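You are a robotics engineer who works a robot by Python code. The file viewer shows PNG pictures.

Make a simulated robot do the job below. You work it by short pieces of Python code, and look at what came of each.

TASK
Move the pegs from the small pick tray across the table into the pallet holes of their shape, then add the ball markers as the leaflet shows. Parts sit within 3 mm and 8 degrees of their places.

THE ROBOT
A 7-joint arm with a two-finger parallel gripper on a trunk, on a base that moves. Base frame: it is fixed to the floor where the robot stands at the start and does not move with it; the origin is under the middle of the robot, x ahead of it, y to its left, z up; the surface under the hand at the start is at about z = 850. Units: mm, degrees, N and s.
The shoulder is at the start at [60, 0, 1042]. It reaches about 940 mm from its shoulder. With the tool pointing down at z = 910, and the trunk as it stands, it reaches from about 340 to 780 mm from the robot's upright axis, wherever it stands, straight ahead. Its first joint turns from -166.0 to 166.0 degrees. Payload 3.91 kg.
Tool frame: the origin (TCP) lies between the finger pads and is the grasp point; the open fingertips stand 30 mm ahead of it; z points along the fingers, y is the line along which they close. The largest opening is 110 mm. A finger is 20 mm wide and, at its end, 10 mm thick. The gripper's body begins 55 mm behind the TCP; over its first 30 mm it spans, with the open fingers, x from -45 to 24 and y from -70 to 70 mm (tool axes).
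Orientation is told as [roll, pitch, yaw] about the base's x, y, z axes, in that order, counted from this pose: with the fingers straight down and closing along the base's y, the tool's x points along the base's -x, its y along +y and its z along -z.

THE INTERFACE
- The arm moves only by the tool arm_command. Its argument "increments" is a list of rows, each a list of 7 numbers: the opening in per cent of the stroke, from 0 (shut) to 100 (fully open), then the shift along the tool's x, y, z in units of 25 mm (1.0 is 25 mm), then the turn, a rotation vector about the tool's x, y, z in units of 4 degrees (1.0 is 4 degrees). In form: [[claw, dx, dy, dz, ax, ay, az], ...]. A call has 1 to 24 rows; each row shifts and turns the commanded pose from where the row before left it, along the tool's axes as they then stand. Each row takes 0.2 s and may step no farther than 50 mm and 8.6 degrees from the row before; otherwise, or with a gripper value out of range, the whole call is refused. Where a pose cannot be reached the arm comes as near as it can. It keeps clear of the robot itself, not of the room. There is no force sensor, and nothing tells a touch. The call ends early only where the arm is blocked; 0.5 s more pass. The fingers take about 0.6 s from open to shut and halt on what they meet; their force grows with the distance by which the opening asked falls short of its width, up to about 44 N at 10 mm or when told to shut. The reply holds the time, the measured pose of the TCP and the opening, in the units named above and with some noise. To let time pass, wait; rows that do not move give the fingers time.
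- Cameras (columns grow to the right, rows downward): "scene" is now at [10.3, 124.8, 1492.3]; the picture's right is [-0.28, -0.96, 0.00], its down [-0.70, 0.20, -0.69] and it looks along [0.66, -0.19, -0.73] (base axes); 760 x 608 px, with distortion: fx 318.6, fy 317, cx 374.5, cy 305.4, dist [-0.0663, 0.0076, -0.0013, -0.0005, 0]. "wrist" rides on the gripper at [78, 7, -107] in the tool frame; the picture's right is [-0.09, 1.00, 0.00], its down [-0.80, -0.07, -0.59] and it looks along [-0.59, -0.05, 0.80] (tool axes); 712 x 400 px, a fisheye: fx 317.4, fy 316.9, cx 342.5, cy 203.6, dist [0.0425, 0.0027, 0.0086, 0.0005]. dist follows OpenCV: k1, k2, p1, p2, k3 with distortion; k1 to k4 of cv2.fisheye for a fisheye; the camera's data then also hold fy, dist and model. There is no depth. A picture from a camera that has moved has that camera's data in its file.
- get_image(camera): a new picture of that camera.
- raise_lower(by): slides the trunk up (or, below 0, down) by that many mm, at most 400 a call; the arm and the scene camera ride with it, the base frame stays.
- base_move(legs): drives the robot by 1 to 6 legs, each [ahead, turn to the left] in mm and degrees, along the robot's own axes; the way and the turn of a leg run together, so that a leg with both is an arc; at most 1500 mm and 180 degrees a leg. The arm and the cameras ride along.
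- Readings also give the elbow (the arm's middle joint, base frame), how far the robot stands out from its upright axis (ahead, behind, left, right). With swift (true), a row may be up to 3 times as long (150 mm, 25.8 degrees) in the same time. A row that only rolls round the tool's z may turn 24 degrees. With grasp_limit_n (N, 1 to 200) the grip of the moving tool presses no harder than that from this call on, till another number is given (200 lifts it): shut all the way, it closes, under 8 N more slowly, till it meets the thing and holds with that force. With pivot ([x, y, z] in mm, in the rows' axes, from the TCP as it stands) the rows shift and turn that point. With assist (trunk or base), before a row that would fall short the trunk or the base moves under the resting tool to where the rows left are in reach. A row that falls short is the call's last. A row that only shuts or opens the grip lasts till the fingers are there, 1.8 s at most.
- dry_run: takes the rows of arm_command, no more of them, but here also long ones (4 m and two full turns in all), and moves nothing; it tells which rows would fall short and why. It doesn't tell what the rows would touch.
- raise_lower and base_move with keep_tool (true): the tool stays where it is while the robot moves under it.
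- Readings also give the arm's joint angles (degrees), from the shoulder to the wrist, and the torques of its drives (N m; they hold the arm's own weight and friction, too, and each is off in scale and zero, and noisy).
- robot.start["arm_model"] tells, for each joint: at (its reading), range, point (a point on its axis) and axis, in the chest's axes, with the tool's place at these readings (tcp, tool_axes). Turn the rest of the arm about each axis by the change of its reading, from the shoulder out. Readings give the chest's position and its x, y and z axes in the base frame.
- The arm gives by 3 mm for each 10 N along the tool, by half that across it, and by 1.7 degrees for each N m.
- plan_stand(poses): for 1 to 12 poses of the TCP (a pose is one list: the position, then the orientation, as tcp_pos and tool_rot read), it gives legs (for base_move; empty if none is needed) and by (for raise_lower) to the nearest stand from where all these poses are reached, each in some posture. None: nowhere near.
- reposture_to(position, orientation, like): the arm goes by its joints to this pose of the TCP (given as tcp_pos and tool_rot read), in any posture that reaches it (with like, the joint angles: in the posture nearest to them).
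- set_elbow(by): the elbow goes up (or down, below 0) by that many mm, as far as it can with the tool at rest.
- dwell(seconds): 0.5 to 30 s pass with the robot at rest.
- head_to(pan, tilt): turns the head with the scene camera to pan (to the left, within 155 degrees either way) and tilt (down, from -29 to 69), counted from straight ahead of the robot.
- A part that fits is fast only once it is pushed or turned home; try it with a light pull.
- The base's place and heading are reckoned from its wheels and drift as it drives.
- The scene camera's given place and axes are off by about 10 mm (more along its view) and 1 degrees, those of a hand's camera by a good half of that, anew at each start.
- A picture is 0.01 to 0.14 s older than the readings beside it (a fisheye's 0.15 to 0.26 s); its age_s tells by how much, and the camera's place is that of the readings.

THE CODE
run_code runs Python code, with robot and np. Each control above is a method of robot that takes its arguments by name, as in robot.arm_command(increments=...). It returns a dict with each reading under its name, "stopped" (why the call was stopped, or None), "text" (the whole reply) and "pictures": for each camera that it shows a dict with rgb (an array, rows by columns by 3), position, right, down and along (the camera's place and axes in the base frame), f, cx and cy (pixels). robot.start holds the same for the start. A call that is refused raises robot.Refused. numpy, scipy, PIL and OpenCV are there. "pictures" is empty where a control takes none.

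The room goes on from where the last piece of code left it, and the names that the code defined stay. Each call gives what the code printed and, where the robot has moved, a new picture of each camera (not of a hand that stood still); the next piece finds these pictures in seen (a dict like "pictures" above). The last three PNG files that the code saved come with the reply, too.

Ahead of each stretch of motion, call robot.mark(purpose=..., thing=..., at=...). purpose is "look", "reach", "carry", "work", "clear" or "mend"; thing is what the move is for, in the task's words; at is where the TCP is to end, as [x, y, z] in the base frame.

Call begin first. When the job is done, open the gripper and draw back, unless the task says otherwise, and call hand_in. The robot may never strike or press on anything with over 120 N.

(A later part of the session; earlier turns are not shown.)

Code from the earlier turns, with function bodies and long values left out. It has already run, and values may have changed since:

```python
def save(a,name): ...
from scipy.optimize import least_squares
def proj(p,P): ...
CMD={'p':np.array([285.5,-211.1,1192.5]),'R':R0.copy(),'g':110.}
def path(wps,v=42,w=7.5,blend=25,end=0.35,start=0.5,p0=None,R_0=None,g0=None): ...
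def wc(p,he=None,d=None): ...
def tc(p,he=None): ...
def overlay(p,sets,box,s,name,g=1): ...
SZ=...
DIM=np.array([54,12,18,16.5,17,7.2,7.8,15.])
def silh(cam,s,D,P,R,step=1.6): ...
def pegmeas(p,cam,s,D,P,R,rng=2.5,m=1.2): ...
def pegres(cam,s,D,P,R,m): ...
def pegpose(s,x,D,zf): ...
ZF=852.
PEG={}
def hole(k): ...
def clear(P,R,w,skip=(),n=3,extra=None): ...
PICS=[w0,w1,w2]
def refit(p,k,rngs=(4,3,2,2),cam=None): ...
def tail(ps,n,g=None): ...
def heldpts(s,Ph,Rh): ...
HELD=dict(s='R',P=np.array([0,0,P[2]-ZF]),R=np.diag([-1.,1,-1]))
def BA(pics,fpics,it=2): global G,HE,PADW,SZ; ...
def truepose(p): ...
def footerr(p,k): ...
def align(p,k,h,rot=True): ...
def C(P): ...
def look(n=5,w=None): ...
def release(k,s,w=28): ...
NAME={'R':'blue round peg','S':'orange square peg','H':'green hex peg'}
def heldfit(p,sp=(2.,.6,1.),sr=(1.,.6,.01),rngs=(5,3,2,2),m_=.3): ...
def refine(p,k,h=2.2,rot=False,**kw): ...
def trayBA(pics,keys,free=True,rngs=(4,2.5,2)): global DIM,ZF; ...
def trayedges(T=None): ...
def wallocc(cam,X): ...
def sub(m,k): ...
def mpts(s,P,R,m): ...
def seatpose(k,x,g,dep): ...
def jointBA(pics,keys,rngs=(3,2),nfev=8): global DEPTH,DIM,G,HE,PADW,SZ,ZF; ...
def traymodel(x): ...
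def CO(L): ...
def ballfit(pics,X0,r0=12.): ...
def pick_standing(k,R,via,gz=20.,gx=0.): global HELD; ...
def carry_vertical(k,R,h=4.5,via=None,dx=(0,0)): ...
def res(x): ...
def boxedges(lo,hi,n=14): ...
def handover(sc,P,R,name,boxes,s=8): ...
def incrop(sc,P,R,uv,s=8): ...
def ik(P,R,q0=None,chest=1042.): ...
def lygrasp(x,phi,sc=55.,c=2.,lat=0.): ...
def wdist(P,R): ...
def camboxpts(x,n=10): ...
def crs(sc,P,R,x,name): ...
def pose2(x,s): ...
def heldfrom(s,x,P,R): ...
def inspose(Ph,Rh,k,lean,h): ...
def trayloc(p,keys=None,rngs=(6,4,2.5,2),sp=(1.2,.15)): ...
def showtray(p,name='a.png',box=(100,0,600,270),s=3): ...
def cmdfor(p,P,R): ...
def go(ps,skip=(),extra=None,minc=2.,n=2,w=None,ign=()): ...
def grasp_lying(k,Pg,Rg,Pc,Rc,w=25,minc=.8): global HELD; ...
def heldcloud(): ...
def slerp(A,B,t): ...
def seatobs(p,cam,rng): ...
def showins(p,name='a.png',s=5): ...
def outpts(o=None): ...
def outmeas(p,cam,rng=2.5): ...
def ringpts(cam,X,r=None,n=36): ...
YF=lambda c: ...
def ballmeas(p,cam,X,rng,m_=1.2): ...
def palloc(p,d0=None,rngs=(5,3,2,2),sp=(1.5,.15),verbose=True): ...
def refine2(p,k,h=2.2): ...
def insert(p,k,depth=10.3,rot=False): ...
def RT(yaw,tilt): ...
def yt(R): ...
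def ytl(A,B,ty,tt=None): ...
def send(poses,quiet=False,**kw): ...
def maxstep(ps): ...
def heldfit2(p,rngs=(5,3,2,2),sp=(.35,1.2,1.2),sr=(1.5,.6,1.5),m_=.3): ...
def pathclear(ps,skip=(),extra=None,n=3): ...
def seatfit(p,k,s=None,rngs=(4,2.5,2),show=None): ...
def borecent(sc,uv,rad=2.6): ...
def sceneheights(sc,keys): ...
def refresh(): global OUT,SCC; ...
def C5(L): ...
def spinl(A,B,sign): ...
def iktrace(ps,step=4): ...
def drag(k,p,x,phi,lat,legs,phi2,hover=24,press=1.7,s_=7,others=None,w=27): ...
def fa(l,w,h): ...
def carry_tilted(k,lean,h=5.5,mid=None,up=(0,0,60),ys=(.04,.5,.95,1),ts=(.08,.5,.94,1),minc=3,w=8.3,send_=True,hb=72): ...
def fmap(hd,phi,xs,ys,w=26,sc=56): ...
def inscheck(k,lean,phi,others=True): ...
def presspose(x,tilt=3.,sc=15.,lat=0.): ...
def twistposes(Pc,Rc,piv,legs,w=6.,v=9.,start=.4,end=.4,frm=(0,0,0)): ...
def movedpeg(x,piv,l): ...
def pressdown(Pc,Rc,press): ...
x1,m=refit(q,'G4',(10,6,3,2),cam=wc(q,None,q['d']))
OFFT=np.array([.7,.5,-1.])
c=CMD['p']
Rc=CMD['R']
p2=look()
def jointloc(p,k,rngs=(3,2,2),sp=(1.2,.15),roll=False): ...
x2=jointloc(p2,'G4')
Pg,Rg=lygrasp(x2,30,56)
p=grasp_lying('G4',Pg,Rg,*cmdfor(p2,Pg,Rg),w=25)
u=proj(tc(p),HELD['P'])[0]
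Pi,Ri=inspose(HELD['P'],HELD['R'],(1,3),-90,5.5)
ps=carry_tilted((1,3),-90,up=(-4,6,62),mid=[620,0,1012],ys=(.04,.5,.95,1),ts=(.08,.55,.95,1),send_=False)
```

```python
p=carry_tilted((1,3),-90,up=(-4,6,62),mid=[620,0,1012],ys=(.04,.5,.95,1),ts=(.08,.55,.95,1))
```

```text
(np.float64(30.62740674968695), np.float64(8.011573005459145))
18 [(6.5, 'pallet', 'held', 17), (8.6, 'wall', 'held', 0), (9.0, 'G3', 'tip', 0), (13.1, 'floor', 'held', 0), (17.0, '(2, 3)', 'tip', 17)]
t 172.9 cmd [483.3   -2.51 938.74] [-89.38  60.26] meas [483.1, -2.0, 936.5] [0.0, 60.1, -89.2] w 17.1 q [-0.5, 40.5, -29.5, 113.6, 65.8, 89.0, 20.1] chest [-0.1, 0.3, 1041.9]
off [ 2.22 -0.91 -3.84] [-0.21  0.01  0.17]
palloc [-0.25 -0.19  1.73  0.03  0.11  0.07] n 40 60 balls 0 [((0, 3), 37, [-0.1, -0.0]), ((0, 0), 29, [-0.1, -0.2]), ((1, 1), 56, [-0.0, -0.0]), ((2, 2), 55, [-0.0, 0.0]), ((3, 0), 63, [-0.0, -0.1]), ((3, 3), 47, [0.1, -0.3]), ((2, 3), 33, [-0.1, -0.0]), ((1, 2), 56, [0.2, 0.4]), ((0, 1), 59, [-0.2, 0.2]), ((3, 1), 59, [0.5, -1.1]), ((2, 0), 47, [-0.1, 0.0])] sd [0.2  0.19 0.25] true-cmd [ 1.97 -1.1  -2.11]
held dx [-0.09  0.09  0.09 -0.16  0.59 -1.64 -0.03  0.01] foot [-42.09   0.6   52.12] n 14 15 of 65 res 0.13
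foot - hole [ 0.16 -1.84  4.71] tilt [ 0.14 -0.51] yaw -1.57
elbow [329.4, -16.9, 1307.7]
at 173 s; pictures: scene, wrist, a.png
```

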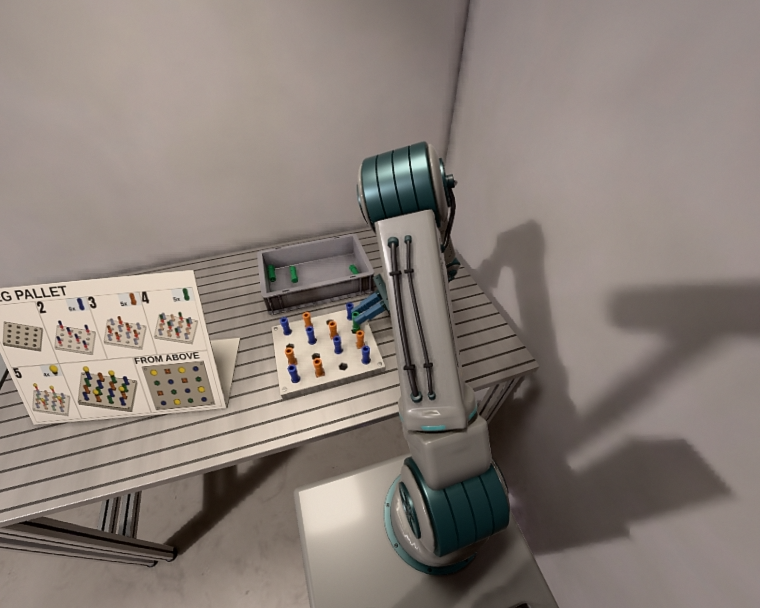

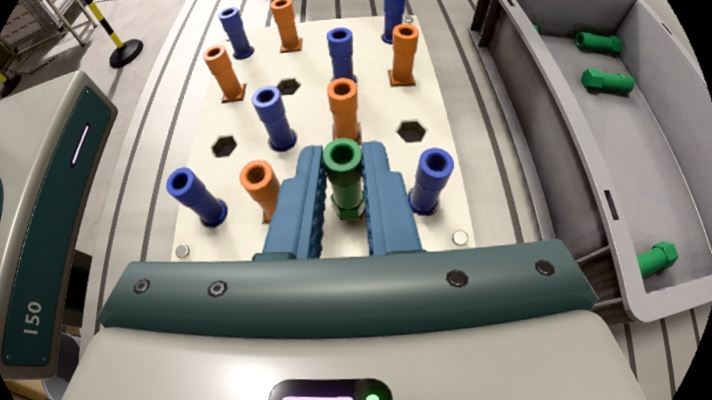

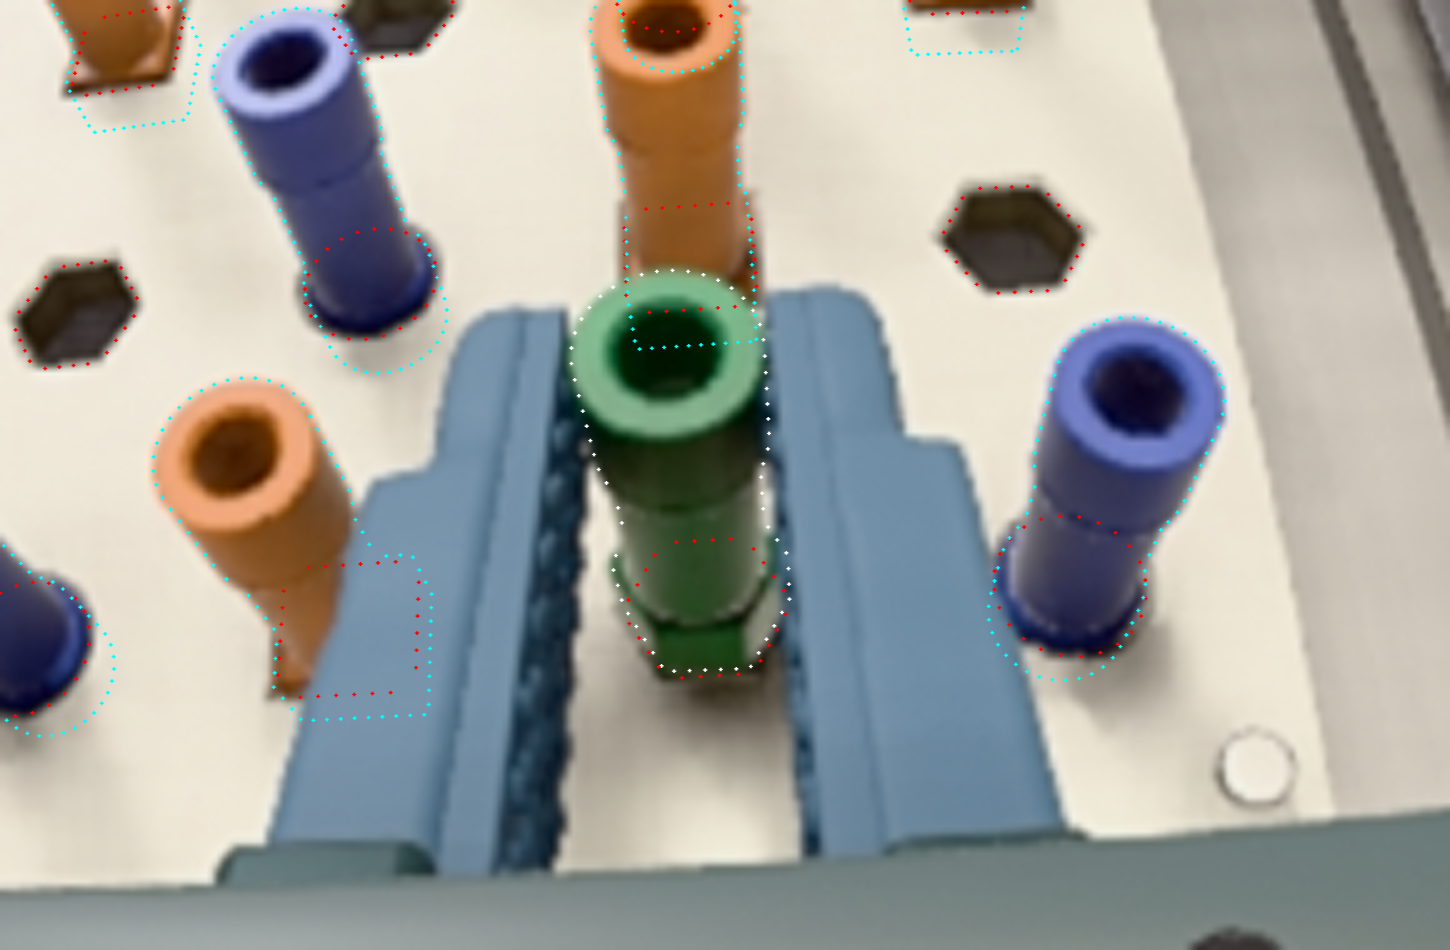

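```python
pa=PICS[-2];u=proj(tc(p),HELD['P'])[0];box=(u[0]-35,u[1]-75,u[0]+35,u[1]+25)
a=overlay(pa,[(pa['hm']['e'],(255,0,0))],box,8,None,.7);b=overlay(p,[(p['hm']['e'],(255,0,0))],box,8,None,.9);c_=overlay(p,[(silh(tc(p),'H',DIM,*pa['held'][1:])[4],(255,255,0))],box,8,None,.9)
save(np.hstack([a,b,c_]),'a.png');print(SZ)
```

```text
[19.47 18.15 18.52]
at 173 s; pictures: a.png
```

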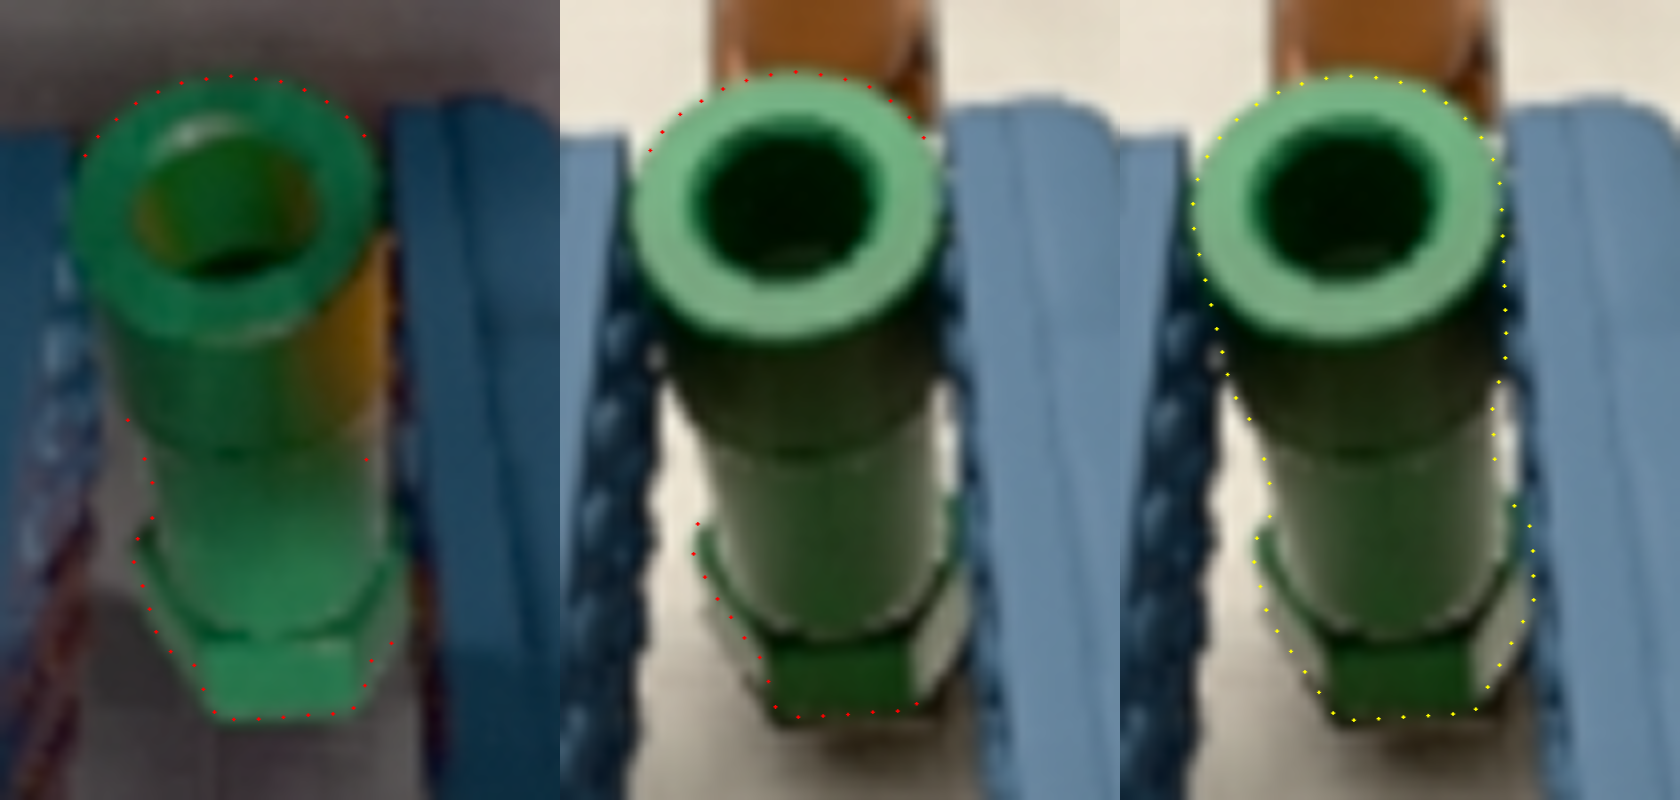

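```python
_hf=heldfit2
def heldfit2(p,rngs=(3,2,2)):
    if 'x8' in HELD: HELD['x8'][[0,4,5]]=0
    return _hf(p,rngs,sp=(.02,1.2,1.2),sr=(1.5,.02,.05))
heldfit2(p);footerr(p,(1,3))
p,e=refine2(p,(1,3))
```

```text
held dx [-0.01 -0.42 -0.72  0.08  0.   -0.    0.08 -0.08] foot [-42.63   0.01  52.81] n 14 15 of 66 res 0.15
foot - hole [-0.43 -1.53  3.9 ] tilt [-0.1   0.07] yaw 0.07
foot - hole [-0.43 -1.53  3.9 ] tilt [-0.1   0.07] yaw 0.07
t 173.6 cmd [483.62  -1.08 937.  ] [-89.45  60.36] meas [485.4, -2.1, 935.3] [0.4, 60.5, -89.0] w 17.1 q [-0.3, 40.9, -29.2, 113.6, 66.2, 89.1, 19.6] chest [-0.1, 0.3, 1041.9]
off [ 0.85 -1.09 -2.99] [ 0.14 -0.01  0.28]
palloc [ 1.6  -0.97  0.51 -0.28  0.13  0.06] n 45 59 balls 0 [((0, 3), 29, [-0.0, -0.4]), ((0, 0), 28, [-0.0, -0.2]), ((1, 1), 54, [0.1, -0.1]), ((2, 2), 54, [0.1, -0.2]), ((3, 0), 63, [0.0, -0.0]), ((3, 3), 51, [0.3, -0.7]), ((2, 3), 37, [0.2, -0.4]), ((1, 2), 55, [0.1, 0.2]), ((0, 1), 58, [-0.1, 0.2]), ((3, 1), 59, [0.5, -1.2]), ((2, 0), 45, [-0.2, -0.0])] sd [0.2  0.19 0.25] true-cmd [ 2.46 -2.06 -2.47]
held dx [-0.   -0.2  -0.35 -0.09  0.   -0.    0.04 -0.04] foot [-42.34   0.    52.55] n 14 13 of 65 res 0.08
foot - hole [ 0.44 -1.    2.23] tilt [0.22 0.01] yaw 0.1
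at 174 s; pictures: scene, wrist, a.png
```

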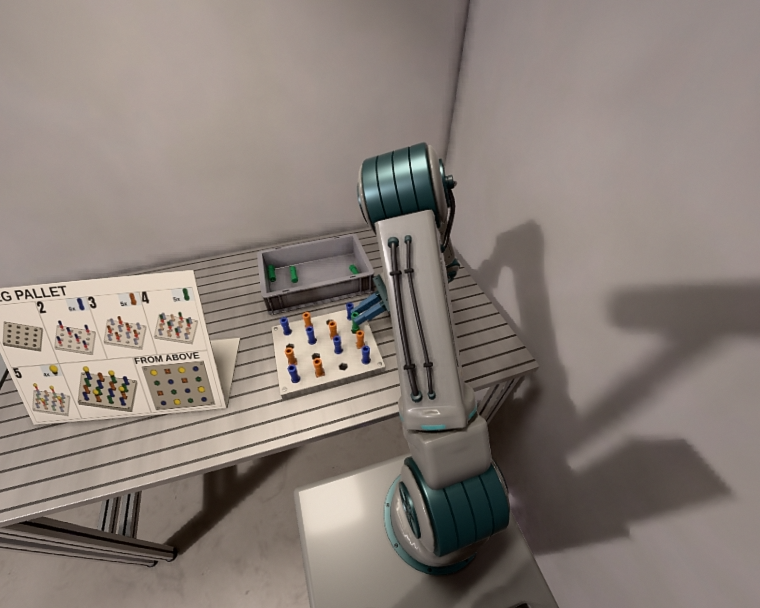

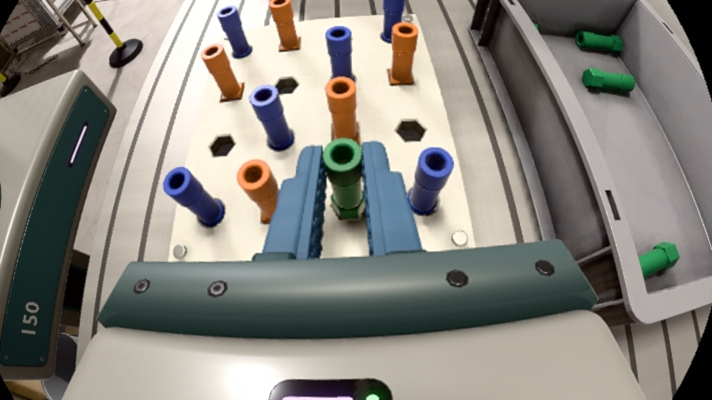

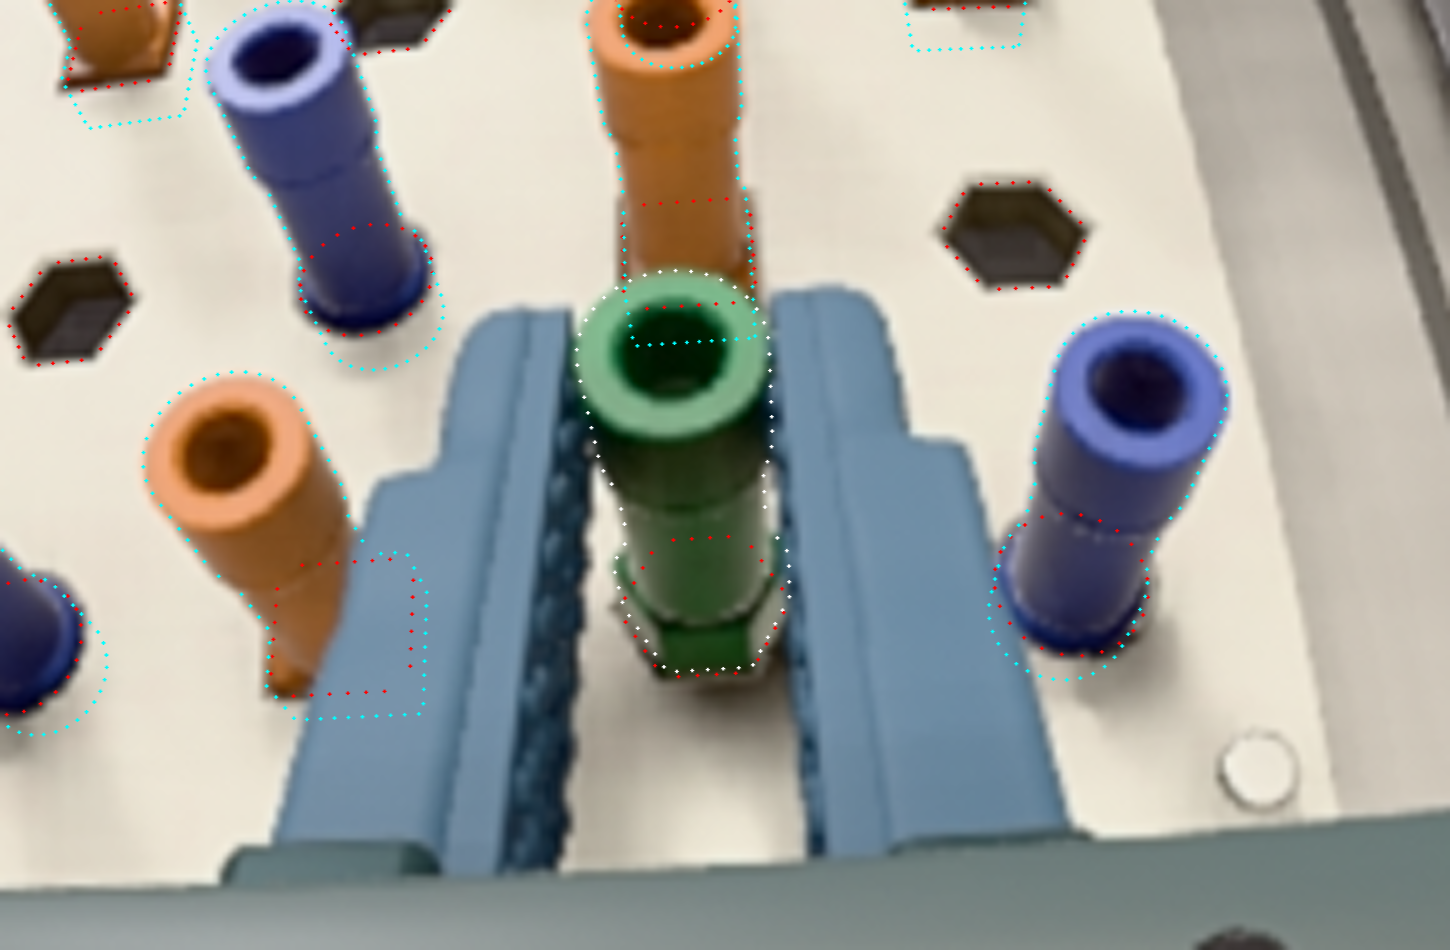

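```python
q,e=insert(p,(1,3),9.8)
```

```text
foot - hole [ 0.44 -1.    2.23] tilt [0.22 0.01] yaw 0.1
foot - hole [ 0.44 -1.    2.23] tilt [0.22 0.01] yaw 0.1
t 174.9 cmd [483.18  -0.09 924.97] [-89.45  60.36] meas [484.9, 0.3, 923.8] [0.3, 60.5, -89.0] w 17.1 q [-0.8, 42.4, -29.7, 113.6, 67.1, 89.2, 18.4] chest [-0.2, 0.3, 1041.8]
off [ 0.71 -0.99 -1.84] [0.14 0.08 0.27]
palloc [ 2.2  -1.04  0.6   0.02  0.03  0.03] n 44 58 balls 0 [((0, 3), 31, [0.1, -0.2]), ((0, 0), 16, [0.0, -0.0]), ((1, 1), 55, [0.1, -0.0]), ((2, 2), 58, [-0.0, -0.0]), ((3, 0), 47, [-0.2, 0.1]), ((3, 3), 51, [0.2, -0.5]), ((2, 3), 43, [0.1, -0.2]), ((1, 2), 60, [0.3, 0.2]), ((0, 1), 59, [0.0, 0.2]), ((3, 1), 61, [0.5, -0.9]), ((2, 0), 37, [-0.2, -0.1])] sd [0.19 0.18 0.23] true-cmd [ 2.91 -2.03 -1.24]
foot - hole [ 0.48  0.36 -8.44] tilt [ 0.52 -0.  ] yaw 0.06
[-0.04, -18.52, -2.48, -4.72, 0.42, 0.93, -0.1]
at 175 s; pictures: scene, wrist, a.png
```

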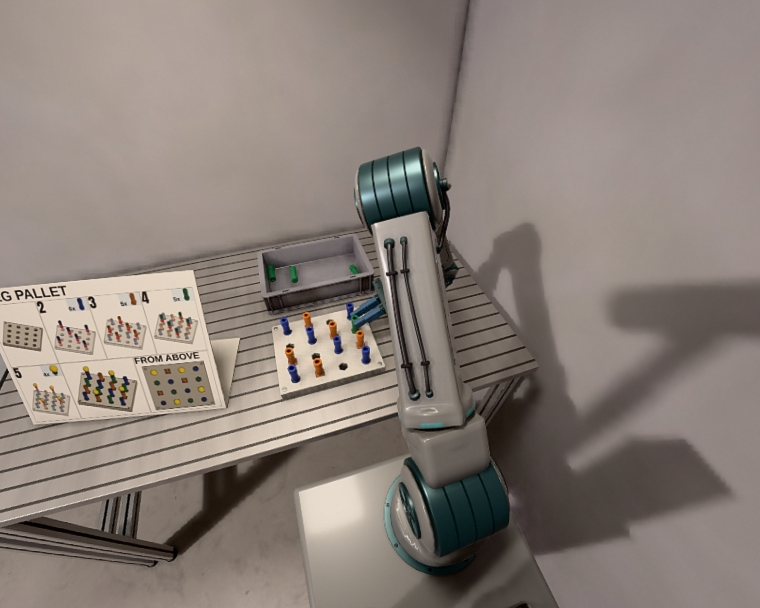

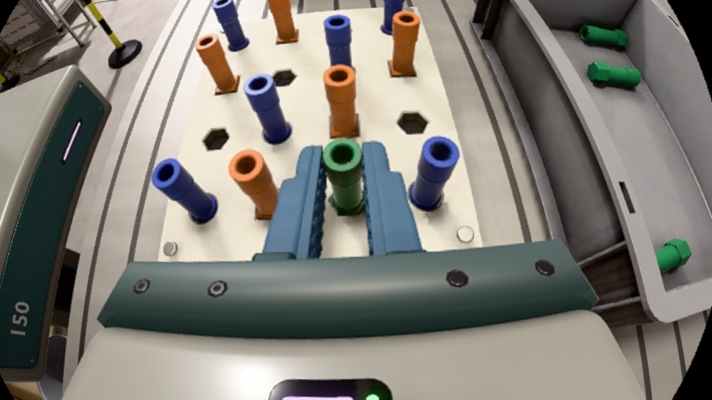

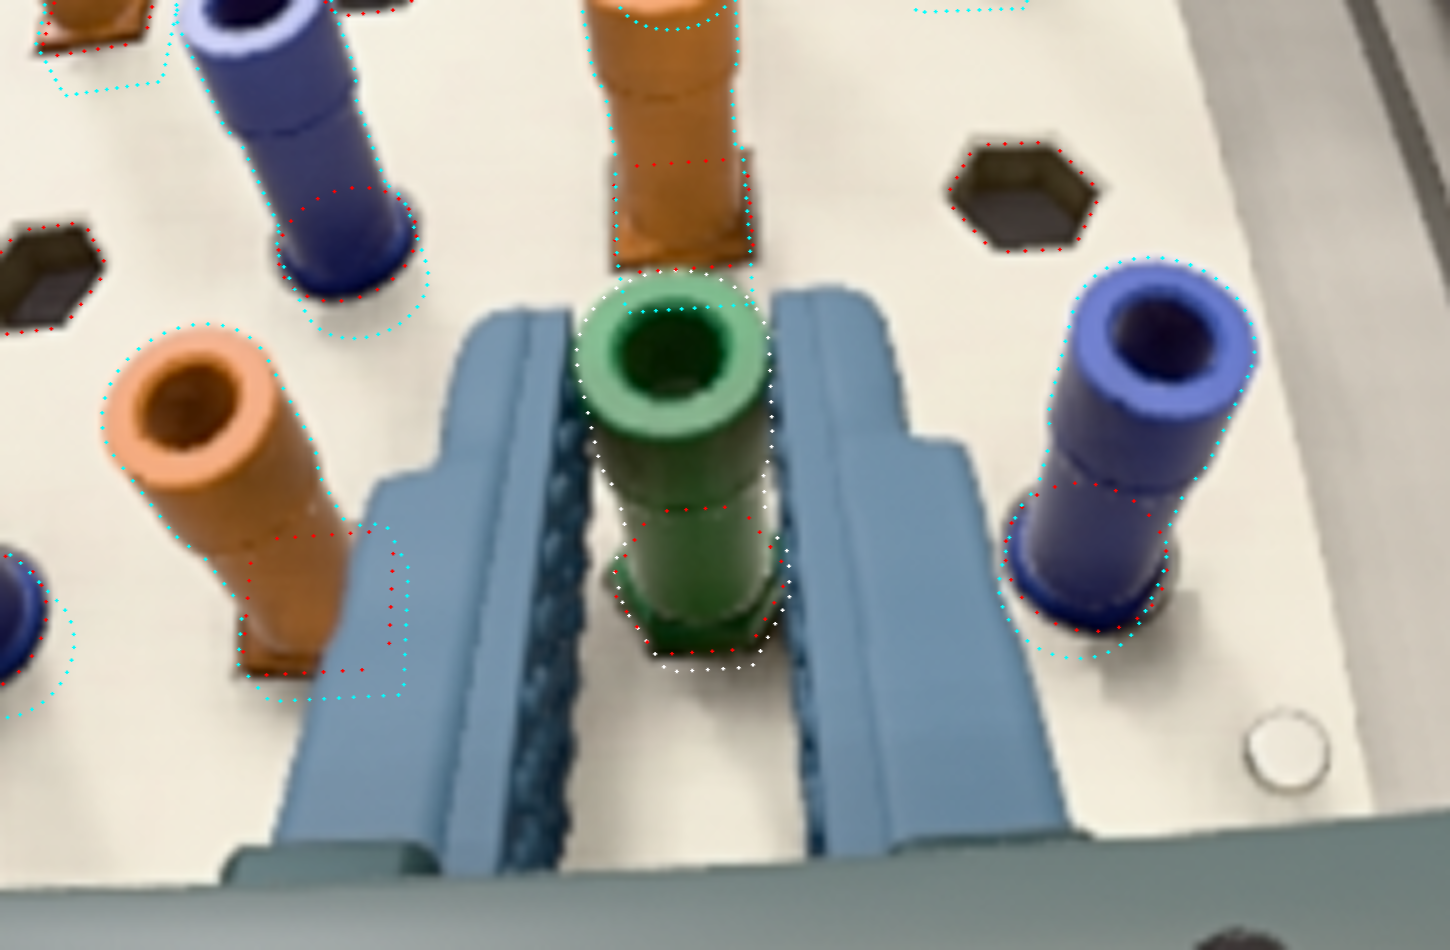

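```python
def hmap(k,pts,hds,phi,skip=None):
    print('phi',phi,' '*6,' '.join('%5d'%h for h in hds))
    for x,y in pts:
        row=[]
        for hd in hds:
            P,R=lygrasp(np.array([x,y,np.radians(hd)]),phi,56);c=[a for a in clear(P,R,26,[k] if skip is None else skip,3) if a[1]!='floor'][0][0];row.append('%5.1f'%c if wdist(P,R)<728 else '  far')
        print('%4d %4d    '%(x,y),' '.join(row))
hmap('G3',[(770,0),(770,20),(770,40),(780,20),(780,40),(780,55),(780,70)],range(165,230,5),30)
x=PEG['G3'][1]
for t in(3,10,20,30):
  for lat in(0,2):
    P,R=lygrasp(x,t,7,17.5,lat);print(t,lat,clear(P,R,0,['G3'],2),wdist(P,R).round())
```

```text
phi 30          165   170   175   180   185   190   195   200   205   210   215   220   225
 770    0      13.1  15.3   8.9   4.0   4.0   4.0   1.0  -2.6  -6.8  -6.9  -7.0  -7.0  -7.0
 770   20      13.4  15.7  17.0  19.4  10.1   4.0   4.0   4.0   4.0   0.4  -2.6  -4.2  -6.8
 770   40      13.7  16.0  17.0  20.8  18.1  17.0  12.0   4.7   4.0   4.0   4.0   4.0   3.6
 780   20      16.4  18.5  20.6  19.2   9.9   4.0   4.0   4.0   4.0   0.4  -2.6  -4.3  -6.7
 780   40      16.3  18.4  20.4  21.8  22.0  19.8  11.9   4.6   4.0   4.0   4.0   4.0   3.5
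 780   55      16.2  18.2  20.3  21.7  21.9  20.6  18.6  16.3  11.3   5.8   4.0   4.0   4.0
 780   70      16.1  18.1  20.1  21.5  21.7  20.5  18.5  16.2  13.5  11.4  11.4   8.6   6.1
3 0 [(8.6, 'wall', 'fing'), (17.5, 'floor', 'tip')] 662.0
3 2 [(10.5, 'wall', 'fing'), (17.5, 'floor', 'tip')] 662.0
10 0 [(7.6, 'wall', 'fing'), (17.4, 'floor', 'tip')] 634.0
10 2 [(9.6, 'wall', 'fing'), (17.4, 'floor', 'tip')] 634.0
20 0 [(6.3, 'wall', 'fing'), (17.4, 'floor', 'tip')] 594.0
20 2 [(8.1, 'wall', 'fing'), (17.4, 'floor', 'tip')] 594.0
30 0 [(4.8, 'wall', 'fing'), (17.3, 'floor', 'tip')] 556.0
30 2 [(6.5, 'wall', 'fing'), (17.3, 'floor', 'tip')] 556.0
at 175 s; pictures: none, as the robot has not moved
```

```python
x=PEG['G3'][1];Pd,Rd=lygrasp(x,30,7,17.5,0.);c=CMD['p'];Rc=CMD['R'];OFFT=np.array([1.2,.5,-1.])
H=Pd+[0,3,15]-OFFT
ps=path([(c+[0,0,44],Rc,28,28),(np.array([610,0,1010.]),ytl(Rc,Rd,.55),12),(H+[-8,10,70],ytl(Rc,Rd,.95),0),(H+[0,3,30],Rd,0,28),(H,Rd,0,20)],blend=25,end=.3,w=8.2,g0=28)
print(len(ps),maxstep(ps),pathclear(ps,n=5));assert maxstep(ps)[1]<8.55
release((1,3),'H',28)
robot.mark(purpose='reach',thing='green hex peg by the right wall of the tray',at=Pd.tolist())
go(ps,skip=[(1,3)]);p=look();trayloc(p);x=jointloc(p,'G3',(5,3,2));showtray(p)
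```

```text
22 (np.float64(23.88560305863261), np.float64(7.932923876556316)) [(8.3, 'wall', 'fing', 21), (11.3, '(2, 3)', 'tip', 0), (14.6, 'G3', 'tip', 21), (15.8, '(0, 3)', 'tip', 0), (31.8, 'ball2', 'conn', 0)]
22 [(8.3, 'wall', 'fing', 21), (11.3, '(2, 3)', 'tip', 0), (14.6, 'G3', 'tip', 21), (15.8, '(0, 3)', 'tip', 0), (31.8, 'ball2', 'conn', 0)]
t 180.4 cmd [712.64 -29.02 922.51] [  9.19 -30.  ] meas [713.1, -30.6, 920.3] [0.0, -30.0, 9.3] w 0.0 q [-3.3, 40.4, -11.7, 93.1, 39.9, 22.1, -47.0] chest [-0.2, 0.3, 1041.9]
off [ 0.69 -1.95 -1.26] [ 0.14 -0.04  0.13]
trayloc [-1.04 -0.22 -0.52 -0.25 -0.1  -0.1 ] [('G1', 21), ('G2', 68), ('G3', 40), ('G5', 75)] sd [0.38 0.24 0.33] true-cmd [-0.36 -2.17 -1.78] [-0.11 -0.15  0.03]
joint [-1.05 -0.74 -0.4  -0.23 -0.1  -0.03] bias 0.12 [727.44 -29.85] 189.35805396382887 [('G1', 21), ('G2', 68), ('G5', 75)] sd [0.51 0.56 0.28] true-cmd [-0.36 -2.69 -1.66]
at 180 s; pictures: scene, wrist, a.png
```

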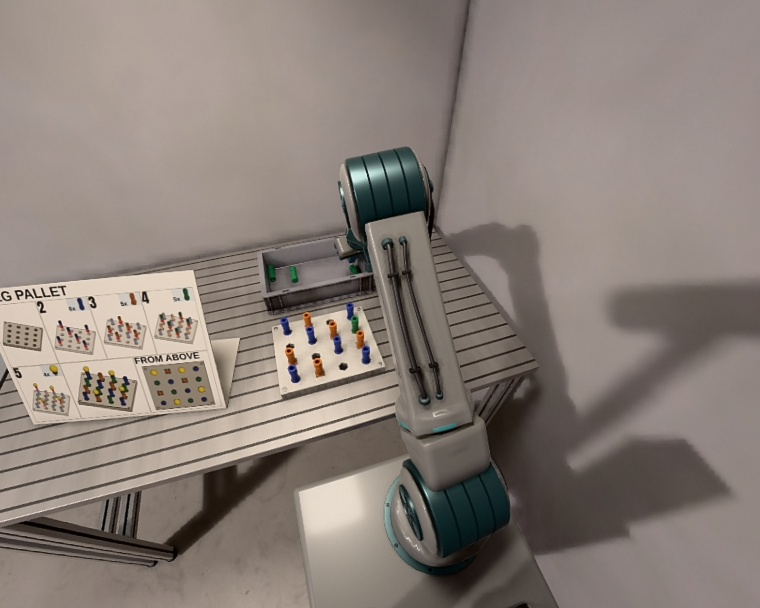

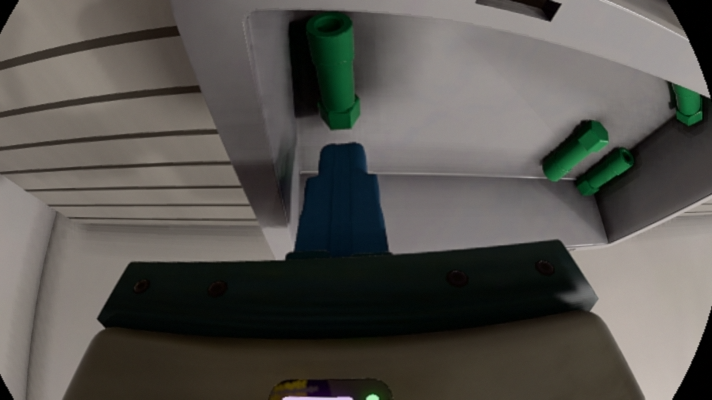

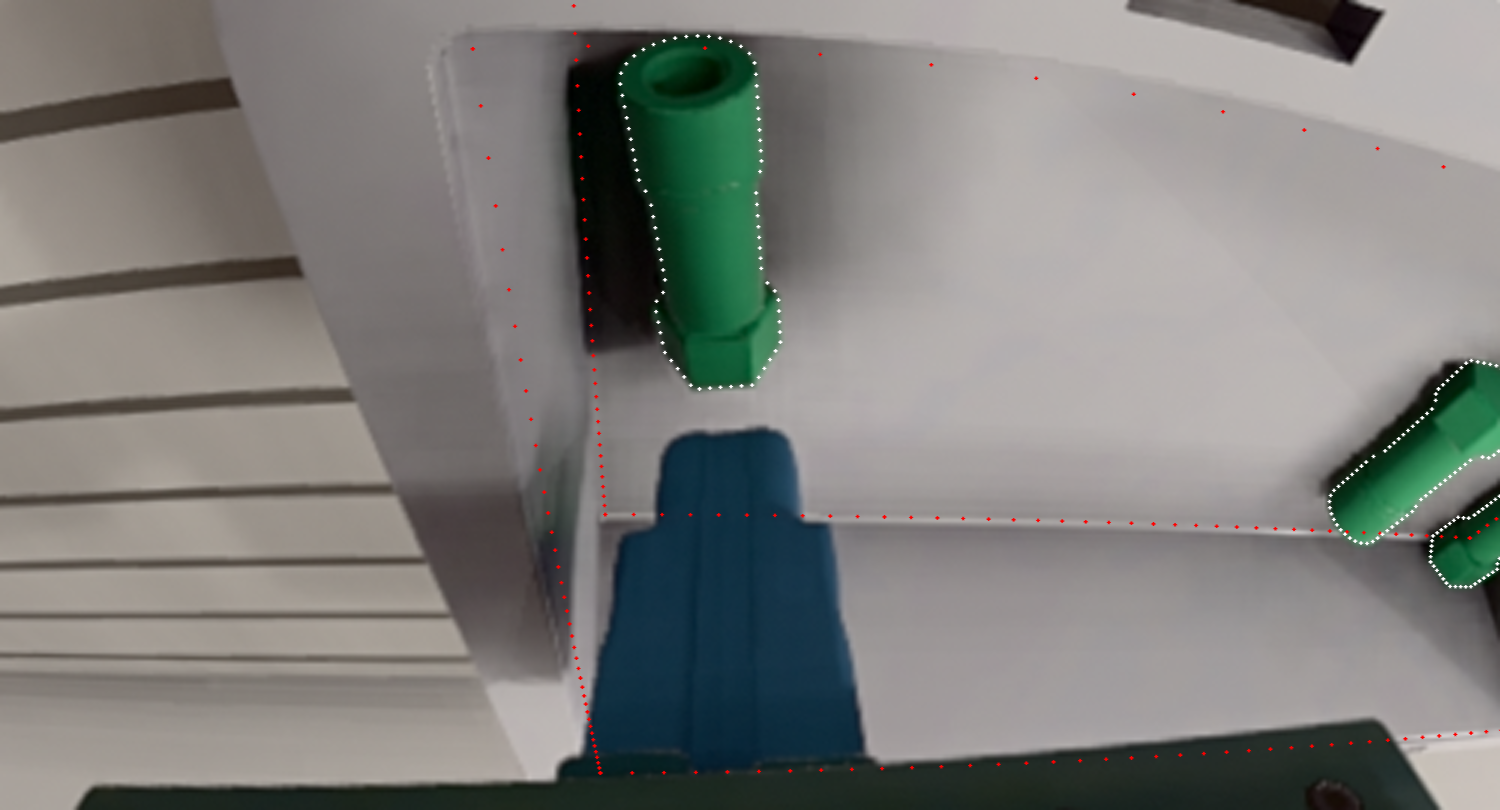

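```python
def drag2(k,p,x,phi,lat,legs,press=1.5,s_=7,v=13):
    Pd,Rd=lygrasp(x,phi,s_,17.5,lat=lat);Pc,Rc=cmdfor(p,Pd,Rd);mv=np.r_[legs[-1],0.];dz=np.array([0,0,-press])
    print(clear(Pd,Rd,0,[k],2),clear(Pd+mv,Rd,0,[k],2))
    robot.mark(purpose='work',thing='slide the green hex peg away from the tray wall',at=(Pd+mv).tolist())
    ps=pressdown(Pc,Rc,press)+path([(Pc+dz+np.r_[l,0],Rc,0) for l in legs],v=v,blend=10,p0=Pc+dz,R_0=Rc,g0=0,end=.4,start=.35)
    send(tail(ps,2));PEG[k][1]=x+mv;q=look();trayloc(q,[a for a in PEG if a!=k]);showtray(q);return q
q=drag2('G3',p,x,30,0.5,[(50,74)])
```

```text
[(4.7, 'wall', 'fing'), (17.3, 'floor', 'tip')] [(11.1, 'wall', 'tip'), (17.3, 'floor', 'tip')]
t 183.7 cmd [764.3   45.12 906.67] [  9.26 -29.87] meas [763.5, 44.9, 907.8] [-0.1, -30.2, 9.3] w 0.0 q [-13.6, 48.7, -17.7, 80.7, 37.0, 25.6, -33.9] chest [-1.0, -0.7, 1040.9]
off [ 2.49 -1.91  2.15] [-0.07 -0.42 -0.18]
trayloc [-3.11  0.29 -1.34 -0.15 -0.07  0.13] [('G2', 63), ('G5', 58)] sd [0.39 0.41 0.39] true-cmd [-0.62 -1.62  0.81] [-0.22 -0.49 -0.05]
at 184 s; pictures: scene, wrist, a.png
```

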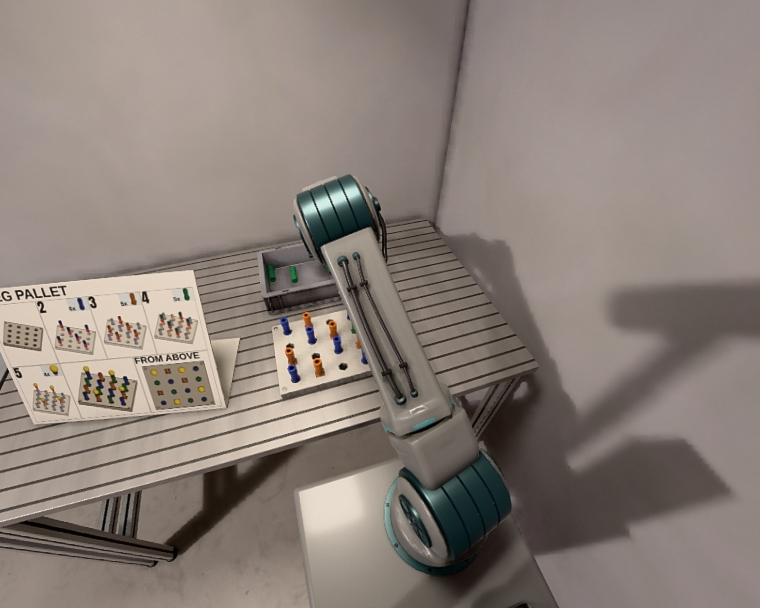

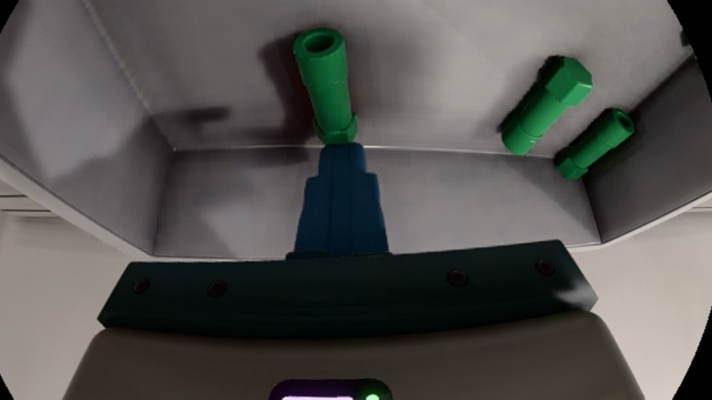

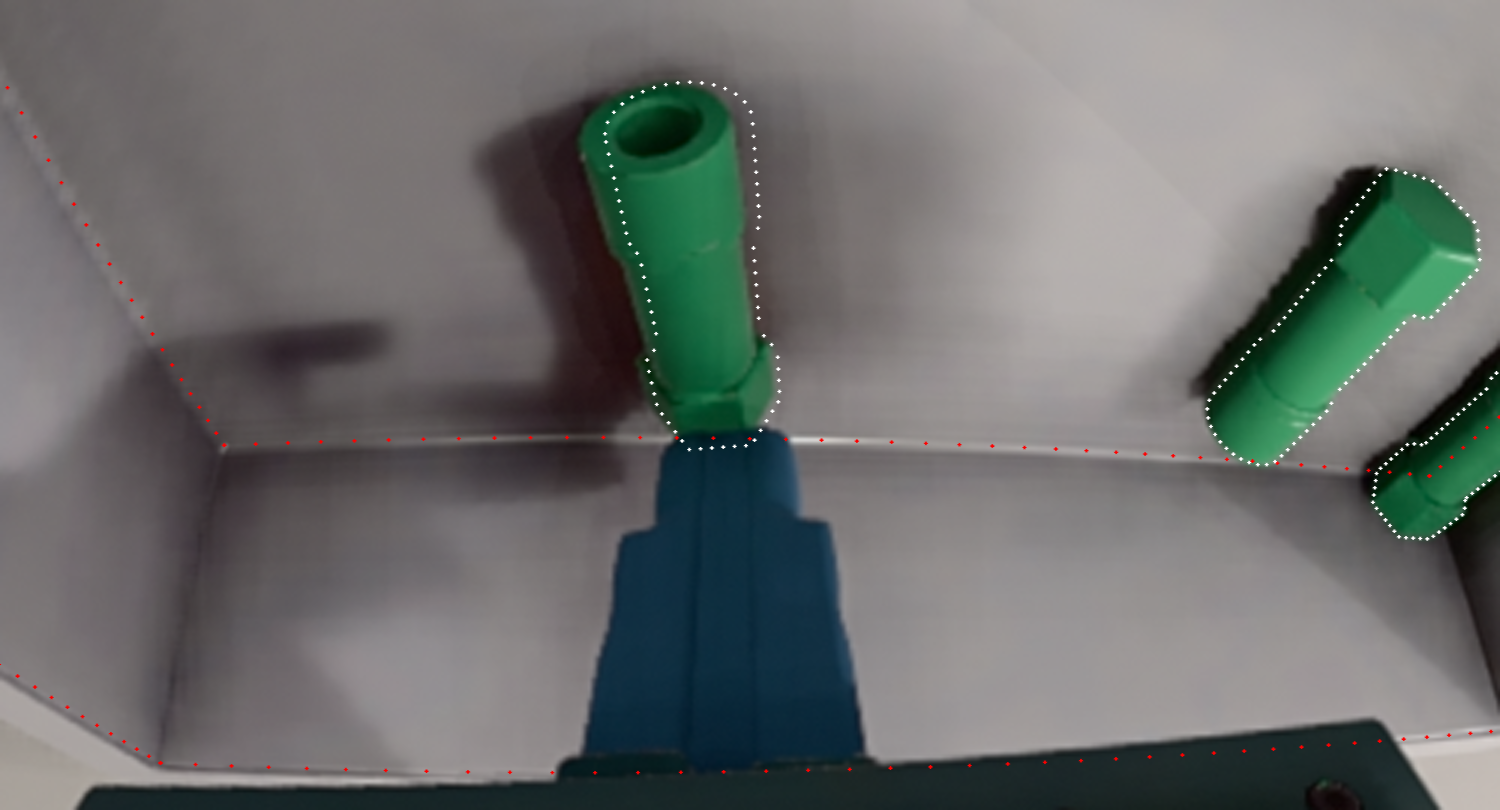

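```python
x1=jointloc(q,'G3',(10,6,3,2))
for phi in(30,34,36,37,38):
    P,R=lygrasp(x1,phi,56);print(phi,clear(P,R,26,['G3'],3))
def tohover(k,x1,phi,off,w=26,h=22):
    Pg,Rg=lygrasp(x1,phi,56);robot.mark(purpose='reach',thing=NAME['H'],at=Pg.tolist());c=CMD['p'];Rc=CMD['R']
    ps=path([(c+[0,0,7],Rc,0,8),(np.r_[((c+Pg)/2)[:2],Pg[2]+h+3],slerp(Rc,Rg,.5),w*.6),(Pg+[0,0,h]-off,Rg,w)],v=18,w=7,blend=10)
    go(ps,skip=[k]);p2=look();trayloc(p2,[a for a in PEG if a!=k]);x2=jointloc(p2,k,(7,4,2,2));showtray(p2);return p2,x2
P,R=lygrasp(x1,37,56);assert [a for a in clear(P,R,26,['G3'],3) if a[1]!='floor'][0][0]>6
p2,x2=tohover('G3',x1,37,np.array([.5,-1,-1.]))
```

```text
joint [-3.43 -0.04 -1.62  0.07 -0.14  0.08] bias 0.14 [777.    43.05] 191.20118806844442 [('G2', 63), ('G5', 58)] sd [0.38 0.4  0.32] true-cmd [-0.94 -1.95  0.53]
30 [(1.8, 'floor', 'tip'), (20.7, 'wall', 'rail'), (38.6, '(0, 3)', 'cam')]
34 [(1.8, 'floor', 'tip'), (15.6, 'wall', 'rail'), (26.8, '(0, 3)', 'cam')]
36 [(1.8, 'floor', 'tip'), (13.0, 'wall', 'rail'), (21.2, '(0, 3)', 'cam')]
37 [(1.8, 'floor', 'tip'), (11.8, 'wall', 'rail'), (18.7, '(0, 3)', 'cam')]
38 [(1.8, 'floor', 'tip'), (10.6, 'wall', 'rail'), (16.3, '(0, 3)', 'cam')]
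6 [(10.8, 'wall', 'tip', 0), (20.9, 'floor', 'tip', 0), (36.3, '(0, 3)', 'cam', 5), (69.4, '(1, 3)', 'cam', 5), (79.1, 'G2', 'tip', 0)]
t 185.9 cmd [711.46  31.17 912.98] [ 11.2 -37. ] meas [712.0, 32.7, 911.6] [-0.1, -37.1, 11.2] w 26.3 q [0.8, 39.3, 2.3, 98.9, 42.5, 7.2, -51.4] chest [0.4, 1.1, 1042.1]
off [ 2.78 -0.35 -1.05] [-0.06 -0.12 -0.08]
trayloc [-2.72 -0.14 -0.62 -0.06 -0.02  0.02] [('G2', 53), ('G5', 71)] sd [0.54 0.55 0.41] true-cmd [ 0.06 -0.49 -1.67] [-0.12 -0.14 -0.07]
joint [-2.68 -0.13 -0.54 -0.09 -0.03  0.03] bias -0.01 [774.98  45.84] 195.41563173807737 [('G2', 53), ('G5', 71)] sd [0.49 0.53 0.33] true-cmd [ 0.1  -0.48 -1.59]
at 186 s; pictures: scene, wrist, a.png
```

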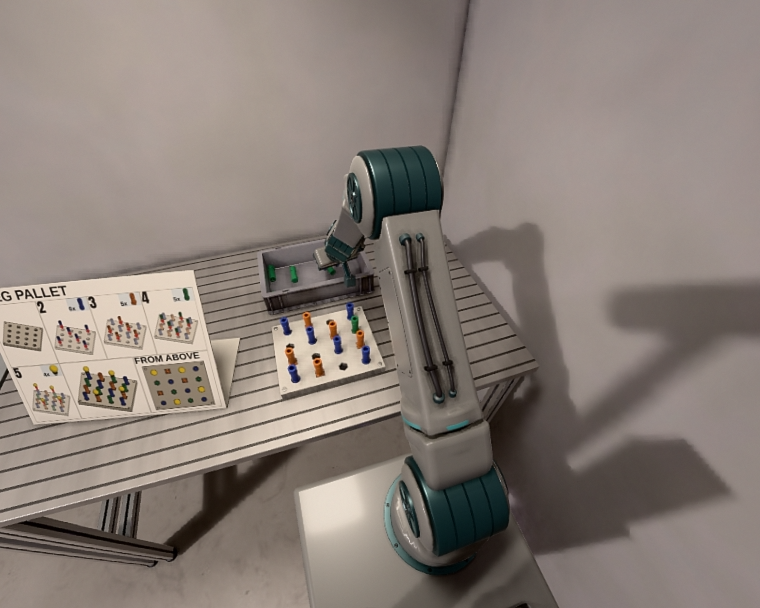

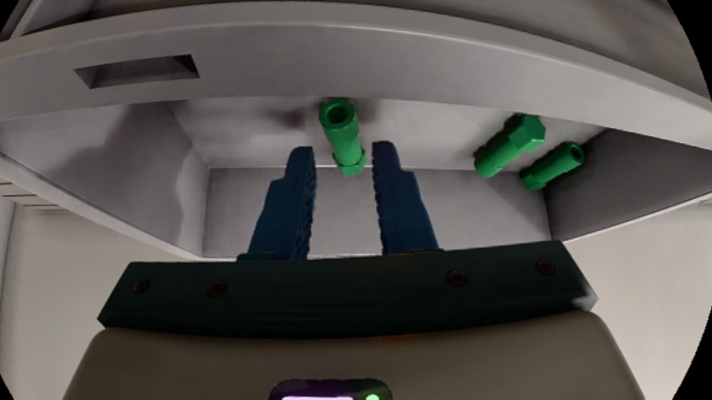

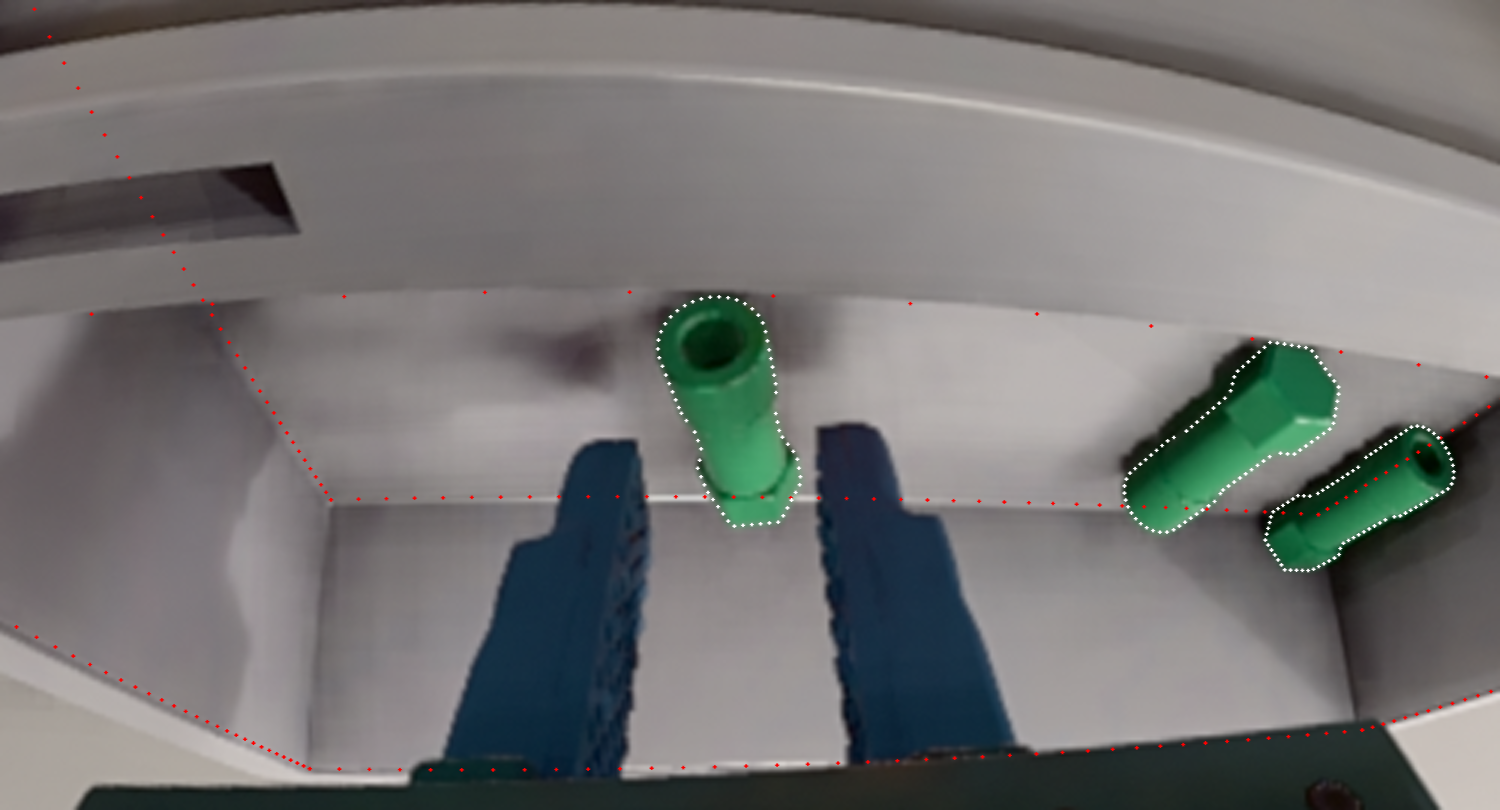

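```python
for phi in(32,34,35,36,37):
    P,R=lygrasp(x2,phi,56);print(phi,clear(P,R,26,['G3'],4),[(k,inscheck(k,-90,phi,False)[0][0]) for k in[(1,0),(2,1),(0,2),(3,2)]])
```

```text
32 [(1.8, 'floor', 'tip'), (14.7, 'wall', 'rail'), (34.6, '(0, 3)', 'cam'), (65.0, 'pallet', 'cam')] [((1, 0), 1.0), ((2, 1), 1.0), ((0, 2), 10.9), ((3, 2), 10.9)]
34 [(1.8, 'floor', 'tip'), (12.4, 'wall', 'rail'), (29.4, '(0, 3)', 'cam'), (59.8, 'pallet', 'cam')] [((1, 0), 4.8), ((2, 1), 4.8), ((0, 2), 12.3), ((3, 2), 12.3)]
35 [(1.8, 'floor', 'tip'), (11.2, 'wall', 'rail'), (26.9, '(0, 3)', 'cam'), (57.2, 'pallet', 'cam')] [((1, 0), 6.6), ((2, 1), 6.6), ((0, 2), 13.0), ((3, 2), 13.0)]
36 [(1.8, 'floor', 'tip'), (10.0, 'wall', 'rail'), (24.6, '(0, 3)', 'cam'), (54.6, 'pallet', 'cam')] [((1, 0), 8.5), ((2, 1), 8.5), ((0, 2), 13.6), ((3, 2), 13.6)]
37 [(1.8, 'floor', 'tip'), (8.8, 'wall', 'rail'), (22.5, '(0, 3)', 'cam'), (52.0, 'pallet', 'cam')] [((1, 0), 10.4), ((2, 1), 10.4), ((0, 2), 13.6), ((3, 2), 13.6)]
at 186 s; pictures: none, as the robot has not moved
```

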